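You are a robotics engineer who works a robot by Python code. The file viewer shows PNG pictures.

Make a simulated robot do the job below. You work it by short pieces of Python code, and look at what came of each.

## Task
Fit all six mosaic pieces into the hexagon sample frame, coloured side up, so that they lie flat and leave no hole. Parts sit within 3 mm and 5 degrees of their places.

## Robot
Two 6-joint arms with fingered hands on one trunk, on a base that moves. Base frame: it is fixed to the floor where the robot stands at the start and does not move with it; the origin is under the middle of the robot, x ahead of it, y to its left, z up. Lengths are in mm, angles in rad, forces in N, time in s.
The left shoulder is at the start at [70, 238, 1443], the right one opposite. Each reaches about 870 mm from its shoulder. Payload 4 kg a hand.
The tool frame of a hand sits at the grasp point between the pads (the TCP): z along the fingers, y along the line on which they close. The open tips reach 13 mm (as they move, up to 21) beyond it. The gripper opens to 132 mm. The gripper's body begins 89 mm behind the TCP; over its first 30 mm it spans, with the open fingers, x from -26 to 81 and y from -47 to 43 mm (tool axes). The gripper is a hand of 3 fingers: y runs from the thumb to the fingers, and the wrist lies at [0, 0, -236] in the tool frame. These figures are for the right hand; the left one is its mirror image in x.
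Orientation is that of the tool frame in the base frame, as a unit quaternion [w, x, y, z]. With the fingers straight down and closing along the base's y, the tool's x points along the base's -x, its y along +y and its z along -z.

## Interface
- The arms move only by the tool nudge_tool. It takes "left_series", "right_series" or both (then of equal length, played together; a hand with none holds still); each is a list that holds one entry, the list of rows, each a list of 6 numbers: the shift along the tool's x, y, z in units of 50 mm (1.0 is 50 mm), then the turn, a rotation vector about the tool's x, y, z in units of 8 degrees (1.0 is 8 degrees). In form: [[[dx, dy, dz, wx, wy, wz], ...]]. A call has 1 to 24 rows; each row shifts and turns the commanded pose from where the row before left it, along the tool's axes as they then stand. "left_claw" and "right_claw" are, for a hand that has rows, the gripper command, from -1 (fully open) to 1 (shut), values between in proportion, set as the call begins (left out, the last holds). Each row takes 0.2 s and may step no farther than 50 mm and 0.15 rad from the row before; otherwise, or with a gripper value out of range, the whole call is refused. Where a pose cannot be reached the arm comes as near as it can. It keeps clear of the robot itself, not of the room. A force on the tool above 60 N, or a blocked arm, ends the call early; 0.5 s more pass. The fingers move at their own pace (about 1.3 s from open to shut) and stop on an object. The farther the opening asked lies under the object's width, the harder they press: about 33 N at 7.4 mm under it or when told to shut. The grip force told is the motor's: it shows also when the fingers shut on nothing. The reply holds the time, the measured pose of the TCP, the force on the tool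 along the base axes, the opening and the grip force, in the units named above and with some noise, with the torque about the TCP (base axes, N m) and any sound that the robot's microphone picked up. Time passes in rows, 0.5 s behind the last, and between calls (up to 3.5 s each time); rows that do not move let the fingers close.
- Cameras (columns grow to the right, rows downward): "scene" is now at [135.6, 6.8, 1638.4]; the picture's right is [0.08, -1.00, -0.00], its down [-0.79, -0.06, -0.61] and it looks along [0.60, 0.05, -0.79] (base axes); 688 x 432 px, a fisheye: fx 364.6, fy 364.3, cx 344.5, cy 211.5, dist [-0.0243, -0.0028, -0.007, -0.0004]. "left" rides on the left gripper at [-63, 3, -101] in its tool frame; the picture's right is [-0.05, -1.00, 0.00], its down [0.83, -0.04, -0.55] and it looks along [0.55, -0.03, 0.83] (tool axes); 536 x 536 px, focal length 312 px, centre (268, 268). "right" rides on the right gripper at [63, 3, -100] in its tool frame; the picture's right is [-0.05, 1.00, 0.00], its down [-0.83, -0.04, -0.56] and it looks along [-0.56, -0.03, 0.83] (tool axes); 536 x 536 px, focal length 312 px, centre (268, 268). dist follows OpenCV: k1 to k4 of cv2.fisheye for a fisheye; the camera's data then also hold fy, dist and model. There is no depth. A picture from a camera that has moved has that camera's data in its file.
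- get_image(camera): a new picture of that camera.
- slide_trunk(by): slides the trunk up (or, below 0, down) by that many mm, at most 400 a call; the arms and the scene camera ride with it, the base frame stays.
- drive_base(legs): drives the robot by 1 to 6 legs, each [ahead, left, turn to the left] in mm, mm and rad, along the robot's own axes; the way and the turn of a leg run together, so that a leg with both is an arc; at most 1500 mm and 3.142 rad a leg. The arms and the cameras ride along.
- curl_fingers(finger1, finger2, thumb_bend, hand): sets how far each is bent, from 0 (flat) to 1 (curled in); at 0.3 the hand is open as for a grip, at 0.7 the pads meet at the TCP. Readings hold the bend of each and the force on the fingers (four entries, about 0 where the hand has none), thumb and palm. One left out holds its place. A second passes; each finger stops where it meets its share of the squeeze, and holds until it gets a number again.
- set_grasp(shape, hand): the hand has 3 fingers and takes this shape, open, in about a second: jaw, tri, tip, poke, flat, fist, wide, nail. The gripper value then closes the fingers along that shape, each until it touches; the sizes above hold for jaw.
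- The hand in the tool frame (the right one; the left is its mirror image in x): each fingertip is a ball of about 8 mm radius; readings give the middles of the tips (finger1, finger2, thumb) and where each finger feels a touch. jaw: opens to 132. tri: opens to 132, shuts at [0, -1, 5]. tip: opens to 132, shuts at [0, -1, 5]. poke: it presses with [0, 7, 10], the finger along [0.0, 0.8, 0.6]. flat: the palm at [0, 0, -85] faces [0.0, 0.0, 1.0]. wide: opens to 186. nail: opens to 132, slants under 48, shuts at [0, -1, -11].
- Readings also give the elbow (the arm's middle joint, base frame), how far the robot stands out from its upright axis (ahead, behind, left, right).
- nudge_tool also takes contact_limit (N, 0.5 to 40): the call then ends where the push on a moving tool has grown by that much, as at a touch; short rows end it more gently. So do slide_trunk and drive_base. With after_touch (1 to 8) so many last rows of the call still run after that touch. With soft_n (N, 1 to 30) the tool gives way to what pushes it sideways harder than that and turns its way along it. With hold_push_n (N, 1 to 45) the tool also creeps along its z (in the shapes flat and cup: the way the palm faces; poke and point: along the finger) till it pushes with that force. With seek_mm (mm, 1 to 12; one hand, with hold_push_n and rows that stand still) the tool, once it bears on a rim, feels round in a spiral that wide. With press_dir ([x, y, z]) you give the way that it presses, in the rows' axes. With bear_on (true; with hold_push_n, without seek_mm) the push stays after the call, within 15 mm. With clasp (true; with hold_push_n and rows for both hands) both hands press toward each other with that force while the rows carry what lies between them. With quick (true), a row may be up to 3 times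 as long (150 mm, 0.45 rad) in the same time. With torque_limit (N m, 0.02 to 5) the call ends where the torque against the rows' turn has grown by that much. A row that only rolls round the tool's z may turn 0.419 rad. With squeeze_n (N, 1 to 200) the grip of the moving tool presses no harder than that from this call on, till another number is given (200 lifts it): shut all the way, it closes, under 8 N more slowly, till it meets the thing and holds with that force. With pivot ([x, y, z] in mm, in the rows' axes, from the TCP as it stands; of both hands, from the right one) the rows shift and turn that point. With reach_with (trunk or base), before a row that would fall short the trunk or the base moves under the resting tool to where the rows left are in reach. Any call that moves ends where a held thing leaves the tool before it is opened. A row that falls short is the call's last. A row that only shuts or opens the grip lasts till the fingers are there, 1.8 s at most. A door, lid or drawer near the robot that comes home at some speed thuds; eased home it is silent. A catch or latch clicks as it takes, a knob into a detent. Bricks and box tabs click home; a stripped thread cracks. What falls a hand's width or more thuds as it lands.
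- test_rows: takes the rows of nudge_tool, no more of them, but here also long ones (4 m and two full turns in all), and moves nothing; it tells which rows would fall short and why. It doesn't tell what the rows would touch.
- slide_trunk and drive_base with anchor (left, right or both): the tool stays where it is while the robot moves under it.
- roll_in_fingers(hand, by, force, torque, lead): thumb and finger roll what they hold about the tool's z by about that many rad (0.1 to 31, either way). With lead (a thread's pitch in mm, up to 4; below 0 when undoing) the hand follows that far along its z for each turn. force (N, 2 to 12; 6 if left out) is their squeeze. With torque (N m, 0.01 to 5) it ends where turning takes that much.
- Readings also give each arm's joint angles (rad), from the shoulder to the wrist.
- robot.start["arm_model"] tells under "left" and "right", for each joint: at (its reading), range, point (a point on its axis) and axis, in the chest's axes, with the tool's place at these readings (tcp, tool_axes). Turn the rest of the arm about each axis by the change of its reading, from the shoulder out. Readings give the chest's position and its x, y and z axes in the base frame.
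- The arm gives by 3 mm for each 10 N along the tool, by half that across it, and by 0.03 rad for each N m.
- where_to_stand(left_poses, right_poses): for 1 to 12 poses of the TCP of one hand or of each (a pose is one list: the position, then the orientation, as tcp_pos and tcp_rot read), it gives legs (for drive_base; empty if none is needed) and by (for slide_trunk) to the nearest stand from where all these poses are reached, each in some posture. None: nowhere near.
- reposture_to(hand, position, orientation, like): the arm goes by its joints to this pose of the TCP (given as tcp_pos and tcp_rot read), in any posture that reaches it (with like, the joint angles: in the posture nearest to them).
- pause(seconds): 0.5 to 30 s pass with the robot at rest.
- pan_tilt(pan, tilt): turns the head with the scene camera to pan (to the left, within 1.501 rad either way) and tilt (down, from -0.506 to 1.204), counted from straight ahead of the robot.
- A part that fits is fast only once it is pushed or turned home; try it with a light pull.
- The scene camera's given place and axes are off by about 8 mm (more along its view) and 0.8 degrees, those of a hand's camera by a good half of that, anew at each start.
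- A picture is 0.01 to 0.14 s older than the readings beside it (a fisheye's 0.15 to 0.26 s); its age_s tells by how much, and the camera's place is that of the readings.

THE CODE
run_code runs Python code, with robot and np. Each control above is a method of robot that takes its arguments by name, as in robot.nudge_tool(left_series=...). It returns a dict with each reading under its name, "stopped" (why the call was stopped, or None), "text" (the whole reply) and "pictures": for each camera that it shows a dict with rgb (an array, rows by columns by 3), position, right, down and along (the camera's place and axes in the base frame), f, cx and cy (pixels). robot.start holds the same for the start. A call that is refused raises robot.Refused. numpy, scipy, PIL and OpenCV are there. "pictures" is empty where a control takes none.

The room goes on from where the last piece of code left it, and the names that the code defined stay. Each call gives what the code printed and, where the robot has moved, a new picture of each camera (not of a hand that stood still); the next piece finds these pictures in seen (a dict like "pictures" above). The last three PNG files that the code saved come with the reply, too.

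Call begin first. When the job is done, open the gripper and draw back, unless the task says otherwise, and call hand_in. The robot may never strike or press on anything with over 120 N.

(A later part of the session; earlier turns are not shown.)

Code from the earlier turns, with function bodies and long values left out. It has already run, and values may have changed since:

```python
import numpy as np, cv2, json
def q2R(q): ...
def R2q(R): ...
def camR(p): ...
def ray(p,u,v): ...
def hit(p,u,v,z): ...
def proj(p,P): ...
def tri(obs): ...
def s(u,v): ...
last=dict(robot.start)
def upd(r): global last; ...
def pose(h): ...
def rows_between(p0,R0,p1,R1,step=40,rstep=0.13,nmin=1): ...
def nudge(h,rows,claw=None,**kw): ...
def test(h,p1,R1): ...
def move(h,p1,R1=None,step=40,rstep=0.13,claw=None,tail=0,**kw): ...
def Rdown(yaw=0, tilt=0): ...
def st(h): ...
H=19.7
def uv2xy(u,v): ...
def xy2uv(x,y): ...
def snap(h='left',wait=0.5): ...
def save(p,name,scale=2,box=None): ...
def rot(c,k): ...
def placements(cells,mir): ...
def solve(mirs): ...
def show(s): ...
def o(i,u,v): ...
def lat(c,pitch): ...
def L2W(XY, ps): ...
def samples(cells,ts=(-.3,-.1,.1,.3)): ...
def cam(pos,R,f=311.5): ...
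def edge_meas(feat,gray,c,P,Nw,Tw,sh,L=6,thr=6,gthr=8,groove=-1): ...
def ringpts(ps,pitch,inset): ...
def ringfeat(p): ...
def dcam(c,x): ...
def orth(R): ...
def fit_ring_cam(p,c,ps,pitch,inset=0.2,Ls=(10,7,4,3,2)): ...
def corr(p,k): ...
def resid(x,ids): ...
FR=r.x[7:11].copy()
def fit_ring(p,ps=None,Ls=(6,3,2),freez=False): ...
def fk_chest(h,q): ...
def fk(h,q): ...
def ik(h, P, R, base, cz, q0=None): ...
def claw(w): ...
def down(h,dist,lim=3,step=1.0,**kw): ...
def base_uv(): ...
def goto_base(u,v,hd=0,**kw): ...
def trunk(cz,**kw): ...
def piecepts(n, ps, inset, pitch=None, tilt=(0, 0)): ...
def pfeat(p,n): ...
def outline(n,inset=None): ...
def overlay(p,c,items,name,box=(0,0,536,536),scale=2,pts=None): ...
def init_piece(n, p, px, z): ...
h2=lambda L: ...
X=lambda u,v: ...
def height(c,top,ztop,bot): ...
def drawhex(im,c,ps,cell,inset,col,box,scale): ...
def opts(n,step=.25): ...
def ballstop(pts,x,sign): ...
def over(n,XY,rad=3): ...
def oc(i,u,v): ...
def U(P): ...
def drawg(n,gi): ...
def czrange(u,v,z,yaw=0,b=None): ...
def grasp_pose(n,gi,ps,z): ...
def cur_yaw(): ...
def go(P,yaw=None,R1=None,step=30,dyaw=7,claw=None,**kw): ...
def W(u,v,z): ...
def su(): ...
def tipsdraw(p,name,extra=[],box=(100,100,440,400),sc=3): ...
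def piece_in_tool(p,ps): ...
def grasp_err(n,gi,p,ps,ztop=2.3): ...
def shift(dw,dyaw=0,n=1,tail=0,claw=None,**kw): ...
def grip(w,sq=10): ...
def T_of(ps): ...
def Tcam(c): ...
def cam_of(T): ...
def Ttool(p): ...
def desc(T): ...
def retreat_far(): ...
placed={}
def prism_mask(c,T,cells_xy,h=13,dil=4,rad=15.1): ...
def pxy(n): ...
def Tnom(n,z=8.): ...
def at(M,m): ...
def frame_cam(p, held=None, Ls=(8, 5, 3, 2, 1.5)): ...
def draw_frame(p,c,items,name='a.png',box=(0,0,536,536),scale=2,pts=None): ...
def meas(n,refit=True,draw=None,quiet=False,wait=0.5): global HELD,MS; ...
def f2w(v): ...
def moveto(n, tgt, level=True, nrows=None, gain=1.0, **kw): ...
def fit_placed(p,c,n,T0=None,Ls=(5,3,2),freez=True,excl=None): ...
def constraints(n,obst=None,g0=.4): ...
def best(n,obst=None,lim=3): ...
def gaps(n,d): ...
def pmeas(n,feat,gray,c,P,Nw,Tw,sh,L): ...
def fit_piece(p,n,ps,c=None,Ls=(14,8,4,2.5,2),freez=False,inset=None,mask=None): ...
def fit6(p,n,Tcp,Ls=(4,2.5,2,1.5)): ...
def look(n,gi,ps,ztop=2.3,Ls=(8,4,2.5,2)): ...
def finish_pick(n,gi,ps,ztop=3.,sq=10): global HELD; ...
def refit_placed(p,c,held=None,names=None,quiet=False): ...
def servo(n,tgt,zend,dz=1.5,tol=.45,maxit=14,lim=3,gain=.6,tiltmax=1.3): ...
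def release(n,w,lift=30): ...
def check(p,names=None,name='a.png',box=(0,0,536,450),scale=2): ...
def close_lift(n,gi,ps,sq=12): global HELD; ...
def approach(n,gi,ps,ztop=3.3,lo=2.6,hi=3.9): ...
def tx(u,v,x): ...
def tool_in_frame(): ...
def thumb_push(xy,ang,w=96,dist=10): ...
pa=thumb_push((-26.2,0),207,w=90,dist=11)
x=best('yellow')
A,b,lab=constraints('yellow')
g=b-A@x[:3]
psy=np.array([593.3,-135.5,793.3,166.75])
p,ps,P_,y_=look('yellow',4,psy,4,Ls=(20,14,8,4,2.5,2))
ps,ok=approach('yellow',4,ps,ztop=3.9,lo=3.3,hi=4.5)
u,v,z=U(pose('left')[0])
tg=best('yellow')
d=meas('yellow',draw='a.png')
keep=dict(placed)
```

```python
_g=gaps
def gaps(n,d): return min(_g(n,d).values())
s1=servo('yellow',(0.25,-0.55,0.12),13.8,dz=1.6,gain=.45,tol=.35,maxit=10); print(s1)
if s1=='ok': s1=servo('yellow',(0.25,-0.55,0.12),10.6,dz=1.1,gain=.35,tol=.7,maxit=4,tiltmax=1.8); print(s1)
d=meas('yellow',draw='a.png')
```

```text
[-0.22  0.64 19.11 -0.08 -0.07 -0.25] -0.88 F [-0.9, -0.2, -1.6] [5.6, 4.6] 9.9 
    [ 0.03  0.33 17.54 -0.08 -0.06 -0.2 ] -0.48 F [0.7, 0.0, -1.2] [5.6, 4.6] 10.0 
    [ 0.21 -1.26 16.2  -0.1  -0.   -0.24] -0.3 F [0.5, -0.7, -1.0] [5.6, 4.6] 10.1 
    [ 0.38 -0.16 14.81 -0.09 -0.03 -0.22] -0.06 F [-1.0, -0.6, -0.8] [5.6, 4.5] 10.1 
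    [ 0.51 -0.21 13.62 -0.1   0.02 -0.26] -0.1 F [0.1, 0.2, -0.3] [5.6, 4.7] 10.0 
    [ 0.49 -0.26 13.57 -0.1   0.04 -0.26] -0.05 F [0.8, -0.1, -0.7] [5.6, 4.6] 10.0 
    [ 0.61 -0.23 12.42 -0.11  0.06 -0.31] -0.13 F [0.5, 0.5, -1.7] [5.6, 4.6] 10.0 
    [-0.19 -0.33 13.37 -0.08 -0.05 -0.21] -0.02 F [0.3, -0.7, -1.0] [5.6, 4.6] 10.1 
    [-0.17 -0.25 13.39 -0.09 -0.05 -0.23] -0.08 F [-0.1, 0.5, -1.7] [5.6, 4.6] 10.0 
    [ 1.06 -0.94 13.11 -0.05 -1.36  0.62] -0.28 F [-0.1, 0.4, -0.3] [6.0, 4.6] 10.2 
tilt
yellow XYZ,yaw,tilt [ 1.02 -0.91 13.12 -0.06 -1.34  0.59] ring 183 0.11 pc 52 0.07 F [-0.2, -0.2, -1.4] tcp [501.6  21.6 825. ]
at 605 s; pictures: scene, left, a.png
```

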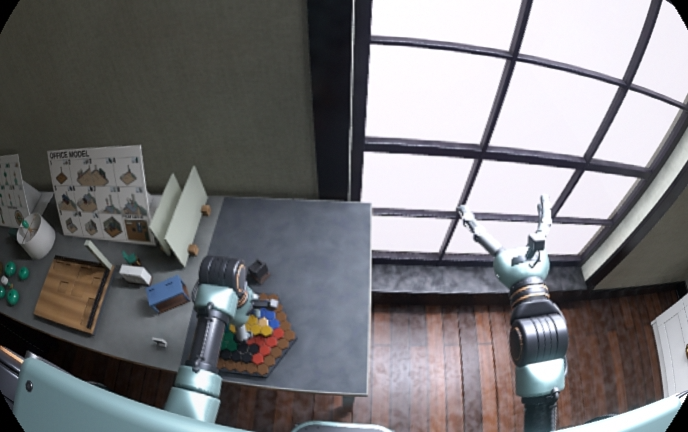

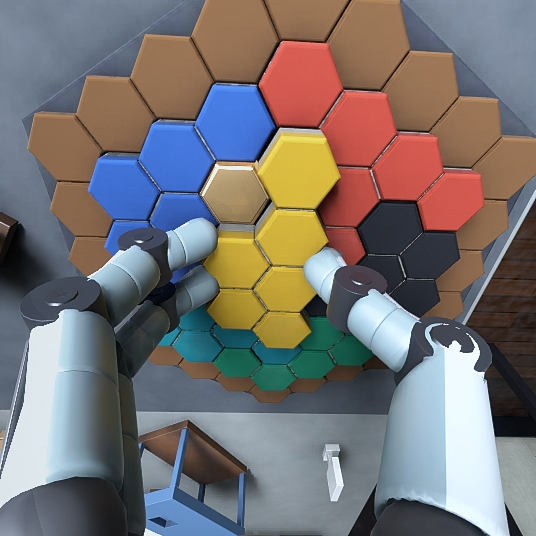

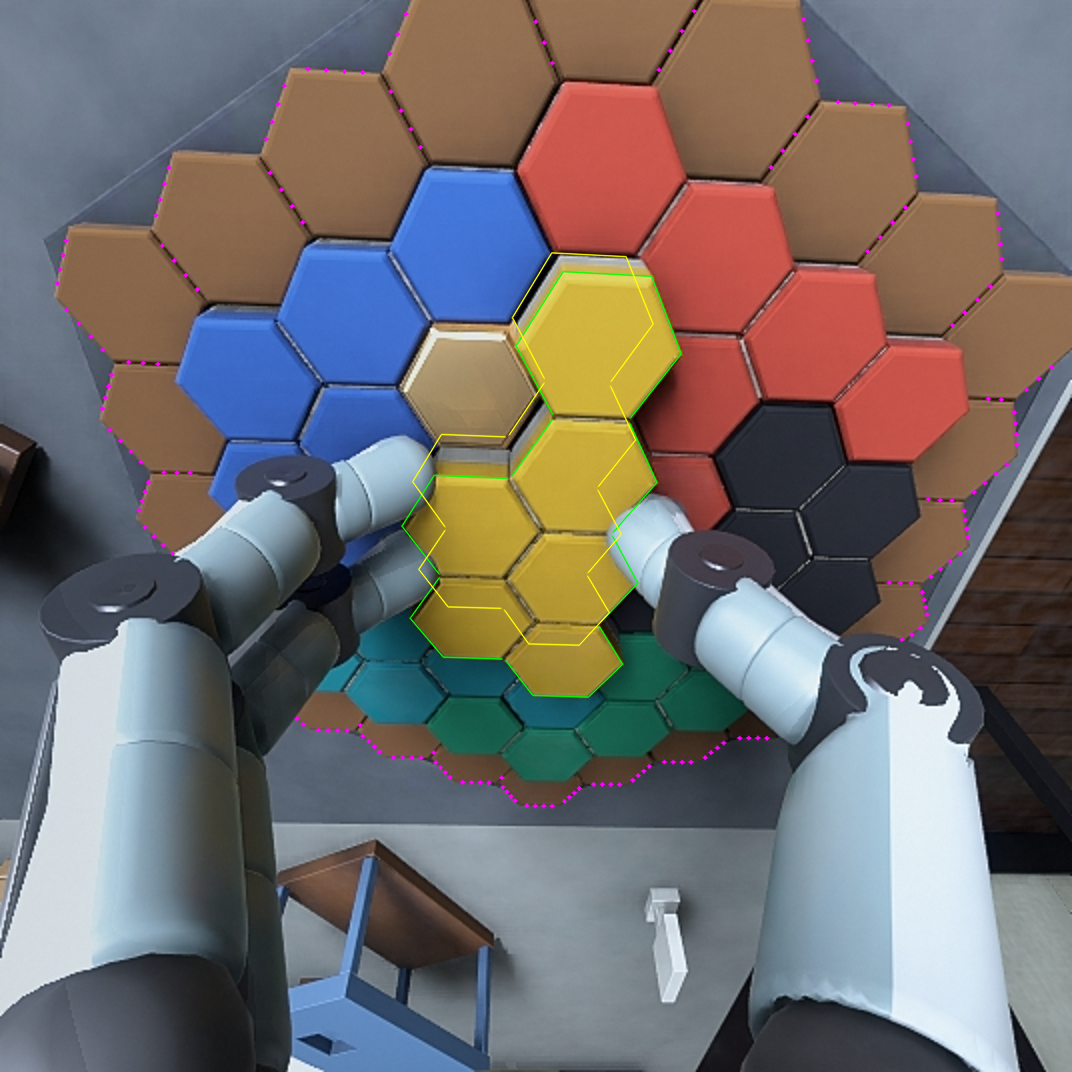

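```python
for k in range(6):
    d=MS['d']; eb=np.array([.25,-.55])-(d[:2]-12.5*np.radians(d[4:6]))
    r=shift(f2w([*np.clip(eb*.45,-.45,.45),-.45]),dyaw=.06,contact_limit=3); d=meas('yellow',quiet=True)
    print(d,'bottom',d[:2]-12.5*np.radians(d[4:6]),last['left_contact_force'],last['left_finger forces'],bool(r['stopped']))
    if r['stopped'] or d[2]<11.2 or np.hypot(d[4],d[5])>3.5: break
```

```text
[ 0.07 -1.   12.95 -0.06 -1.34  0.63] bottom [ 0.36 -1.13] [0.3, 0.5, -0.7] [5.9, 4.6, 0.0, 0.0, 10.1, 0.0] False
[ 0.37 -0.19 12.02  0.48 -0.33  0.17] bottom [ 0.45 -0.23] [-1.5, -0.1, -1.4] [5.4, 5.2, 0.0, 0.1, 10.5, 0.0] False
[ 0.32 -0.26 11.98  0.45 -0.28  0.13] bottom [ 0.39 -0.29] [1.3, 0.5, -0.9] [5.6, 5.2, 0.1, 0.0, 10.5, 0.0] False
[-0.3  -1.06 11.75  0.36 -0.22  0.14] bottom [-0.25 -1.09] [-0.2, 0.4, -1.1] [5.7, 5.3, 0.0, 0.0, 10.4, 0.0] False
[-0.07 -0.19 11.7   0.49 -0.35  0.16] bottom [ 0.01 -0.22] [0.5, -0.4, -1.7] [5.6, 5.1, 0.1, 0.0, 10.6, 0.0] False
[ 0.06 -0.17 10.72  0.46 -0.2  -0.05] bottom [ 0.1  -0.16] [0.6, -0.2, -0.6] [5.5, 5.8, 0.0, 0.0, 10.7, 0.0] False
at 612 s; pictures: scene
```

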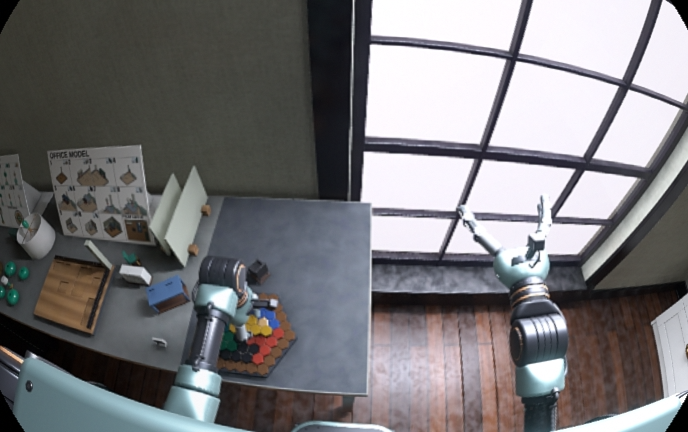

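```python
r=nudge('left',[[0]*6]*3,claw=claw(46)); print([l for l in r['text'].split('\n') if not l.startswith(('left','right','trunk','robot','stands','chest','head'))])
shift([0,0,30],n=5); p=snap(); placed['yellow']=Tnom('yellow'); check(p,['yellow']);
```

```text
['time: 613.1']
ring 196 0.1
yellow [-0.01 -0.26  0.5 ] 55 0.16 | 6dof [ 0.29 -0.37  0.07  0.34  0.66 -0.68] 0.1
at 615 s; pictures: scene, left, a.png
```

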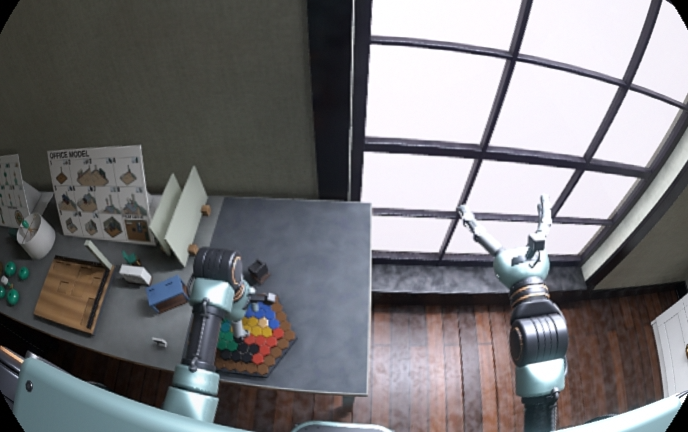

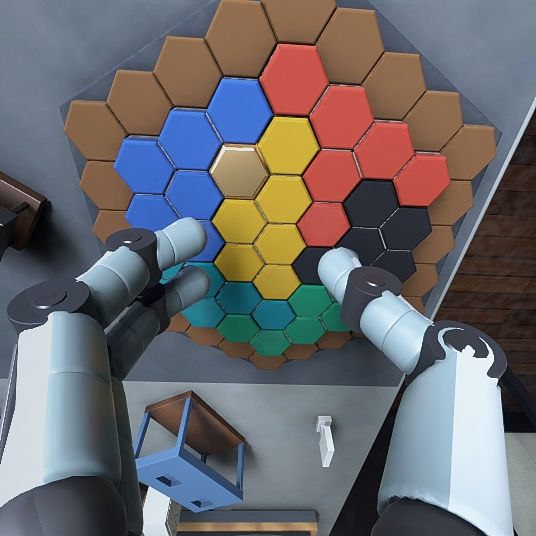

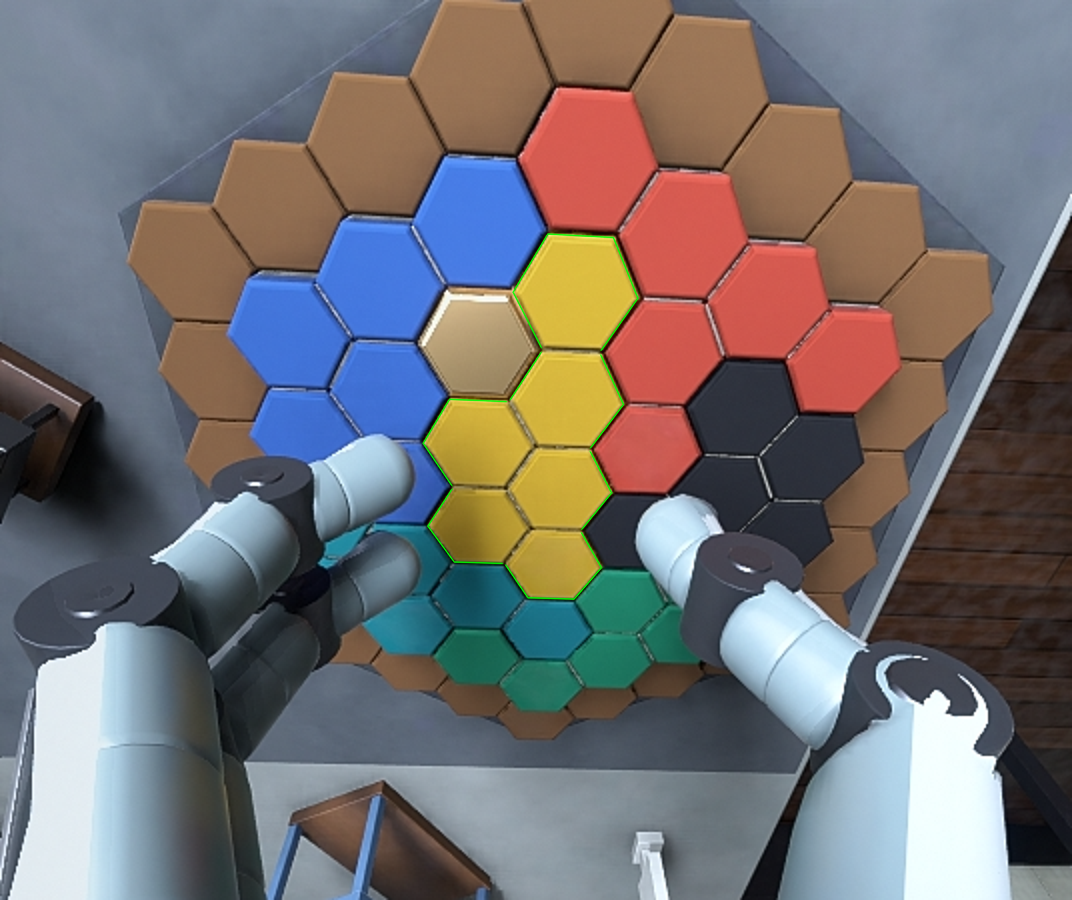

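```python
u,v,z=U(pose('left')[0]); go(W(u-15,v,885)); nudge('left',[[0]*6],claw=-1)
go(W(430,-125,885),-178); p=snap(); check(p,name='a.png'); save(p,'a.png',2,(40,120,500,460))
go(W(500,-130,895),0); p=snap(); check(p,name='b.png'); save(p,'b.png',2,(40,30,500,400))
move('left',W(520,-150,960),Rdown(H,33)); p=snap(); save(p,'c.png',2)
print('frame',fit_ring(p)[0],FR)
```

```text
ring 216 0.09
red [ 0.02 -0.51  0.11] 65 0.15 | 6dof [ 0.36 -0.17 -0.94  0.18 -0.3  -0.4 ] 0.08
black [-0.78 -1.29  1.25] 65 0.32 | 6dof [-0.64 -0.77 -0.8   1.37  2.67 -0.56] 0.24
green [-0.3  -0.59 -0.01] 55 0.08 | 6dof [-0.31 -0.55 -0.08 -0.02  0.13 -0.  ] 0.08
teal [ 0.13 -0.89  0.  ] 55 0.09 | 6dof [-0.25  0.41 -1.57 -0.14  0.19 -0.49] 0.08
blue [ 0.02 -0.36  0.32] 55 0.07 | 6dof [ 0.49  0.38 -0.95  0.97  0.62 -0.67] 0.03
yellow [0.03 0.03 0.66] 55 0.21 | 6dof [-0.28  0.36 -0.56 -0.36 -1.59 -0.49] 0.14
ring 247 0.09
red [ 0.13 -0.27  0.26] 60 0.05 | 6dof [ 0.39 -0.75 -0.58  0.19  0.24 -0.12] 0.04
black [-0.46 -0.34  0.37] 91 0.16 | 6dof [-0.57  1.19  2.04  1.   -0.89 -0.92] 0.1
green [-0.29 -0.18  0.05] 55 0.04 | 6dof [-0.44 -0.39 -0.34  0.2  -0.25  0.24] 0.05
teal [ 0.06 -0.29  0.11] 60 0.17 | 6dof [-0.12 -0.52 -0.8   0.02  0.39 -0.11] 0.1
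blue [-0.06 -0.63  0.4 ] 60 0.12 | 6dof [-0.01  0.04  0.79  0.07  1.97  2.04] 0.16
yellow [-0.01 -0.23  0.69] 60 0.11 | 6dof [ 0.    0.   -0.16  0.6   0.13  1.74] 0.09
frame [487.25  29.82 799.44  21.23] [486.56  31.56 799.44  21.32]
at 629 s; pictures: scene, left, a.png, b.png, c.png
```

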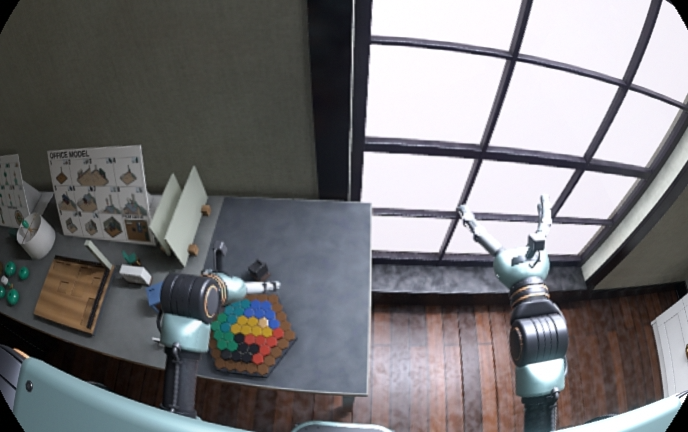

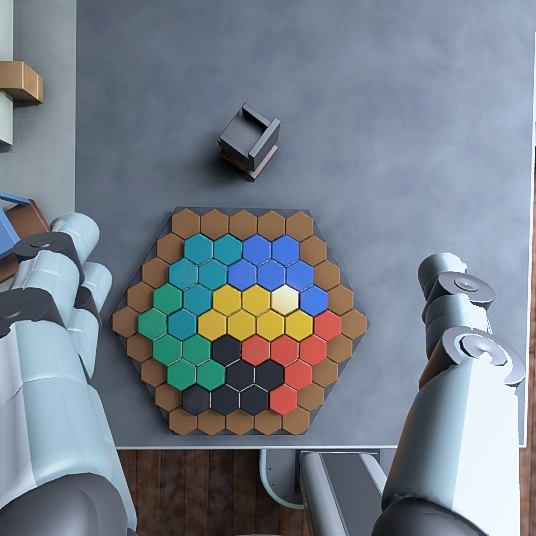

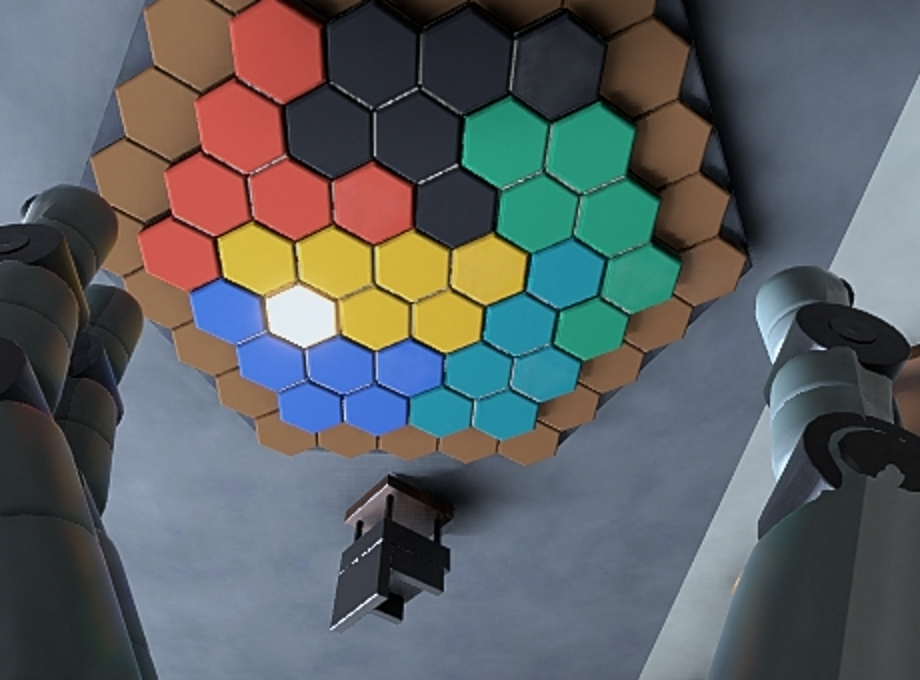

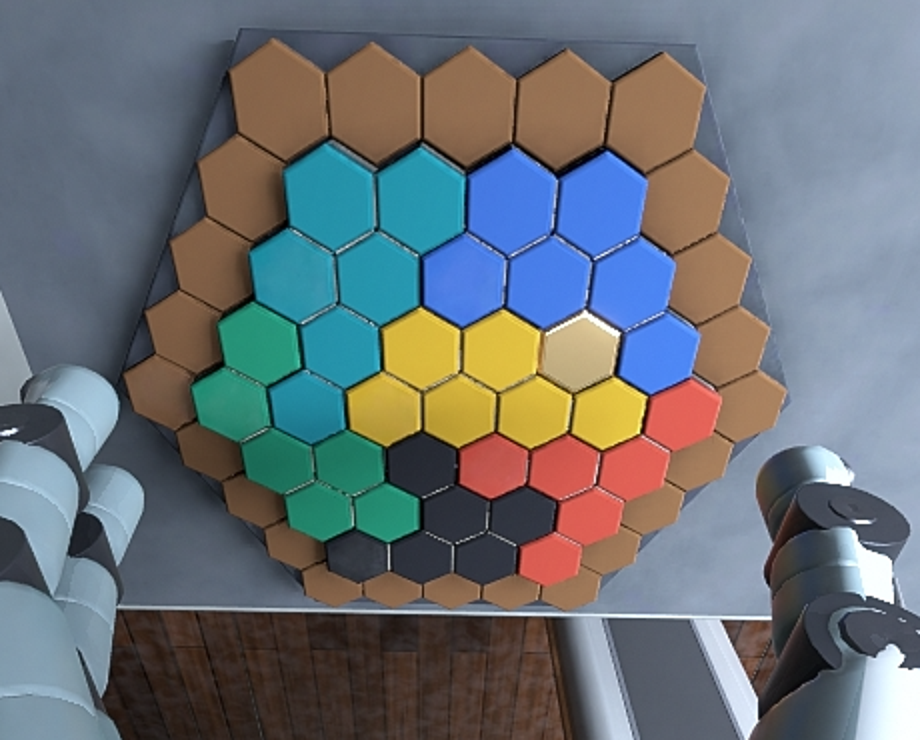

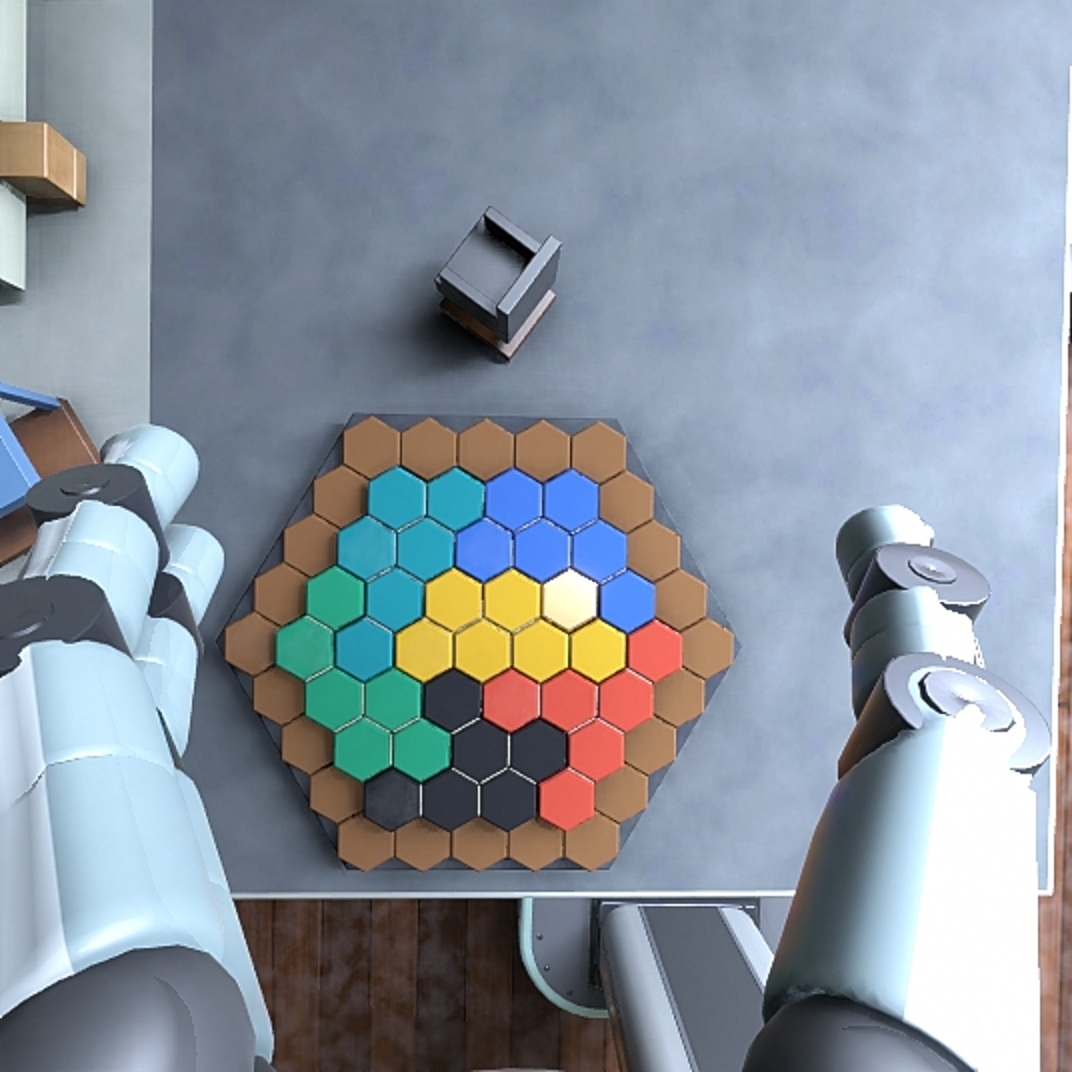

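```python
move('left',W(520,-150,1040),Rdown(H,40)); goto_base(-40,-385); upd(robot.pause(seconds=2)); su()
sp=snap('scene'); save(sp,'a.png',3,(100,130,400,370))
```

```text
base [ -42.78 -388.84    0.3 ] None
uvz [ 390.08 -149.65 1039.6 ] yaw -0.03 tilt [34.65 12.54] F [0.9, -0.1, 0.3] w 130.3 g 0.0 q [-0.363, 0.0, 0.0, 2.416, -0.002, -1.353, 1.569]
at 634 s; pictures: scene, right, left, a.png
```

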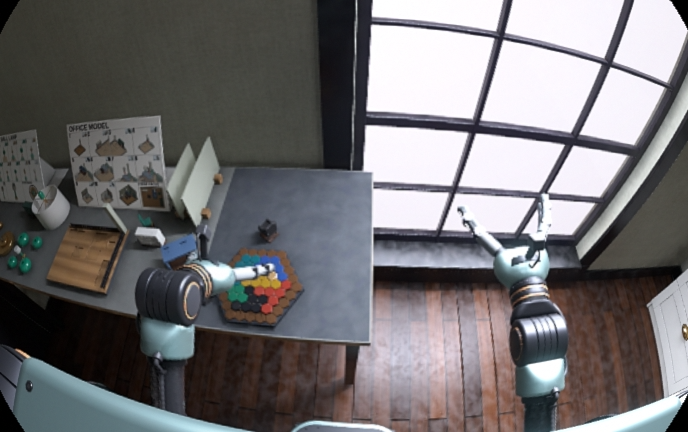

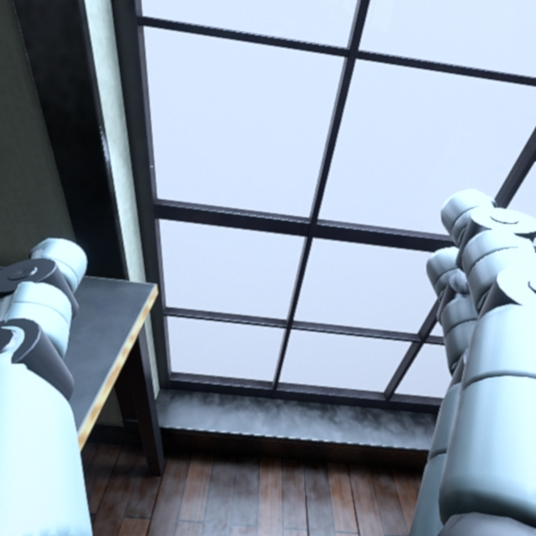

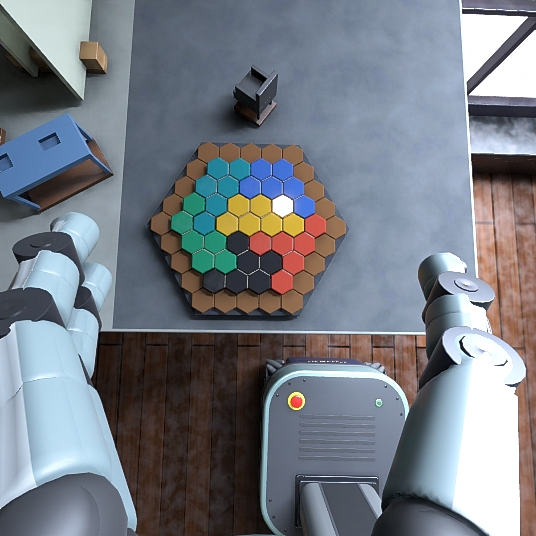

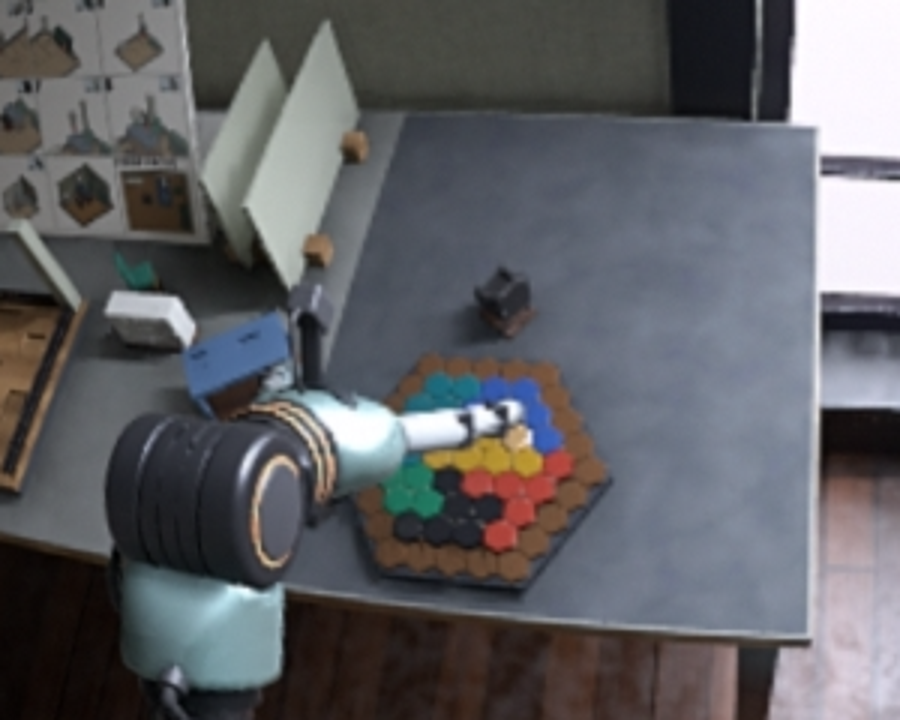

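Request:
hand_in()

```text
Handed in.
```

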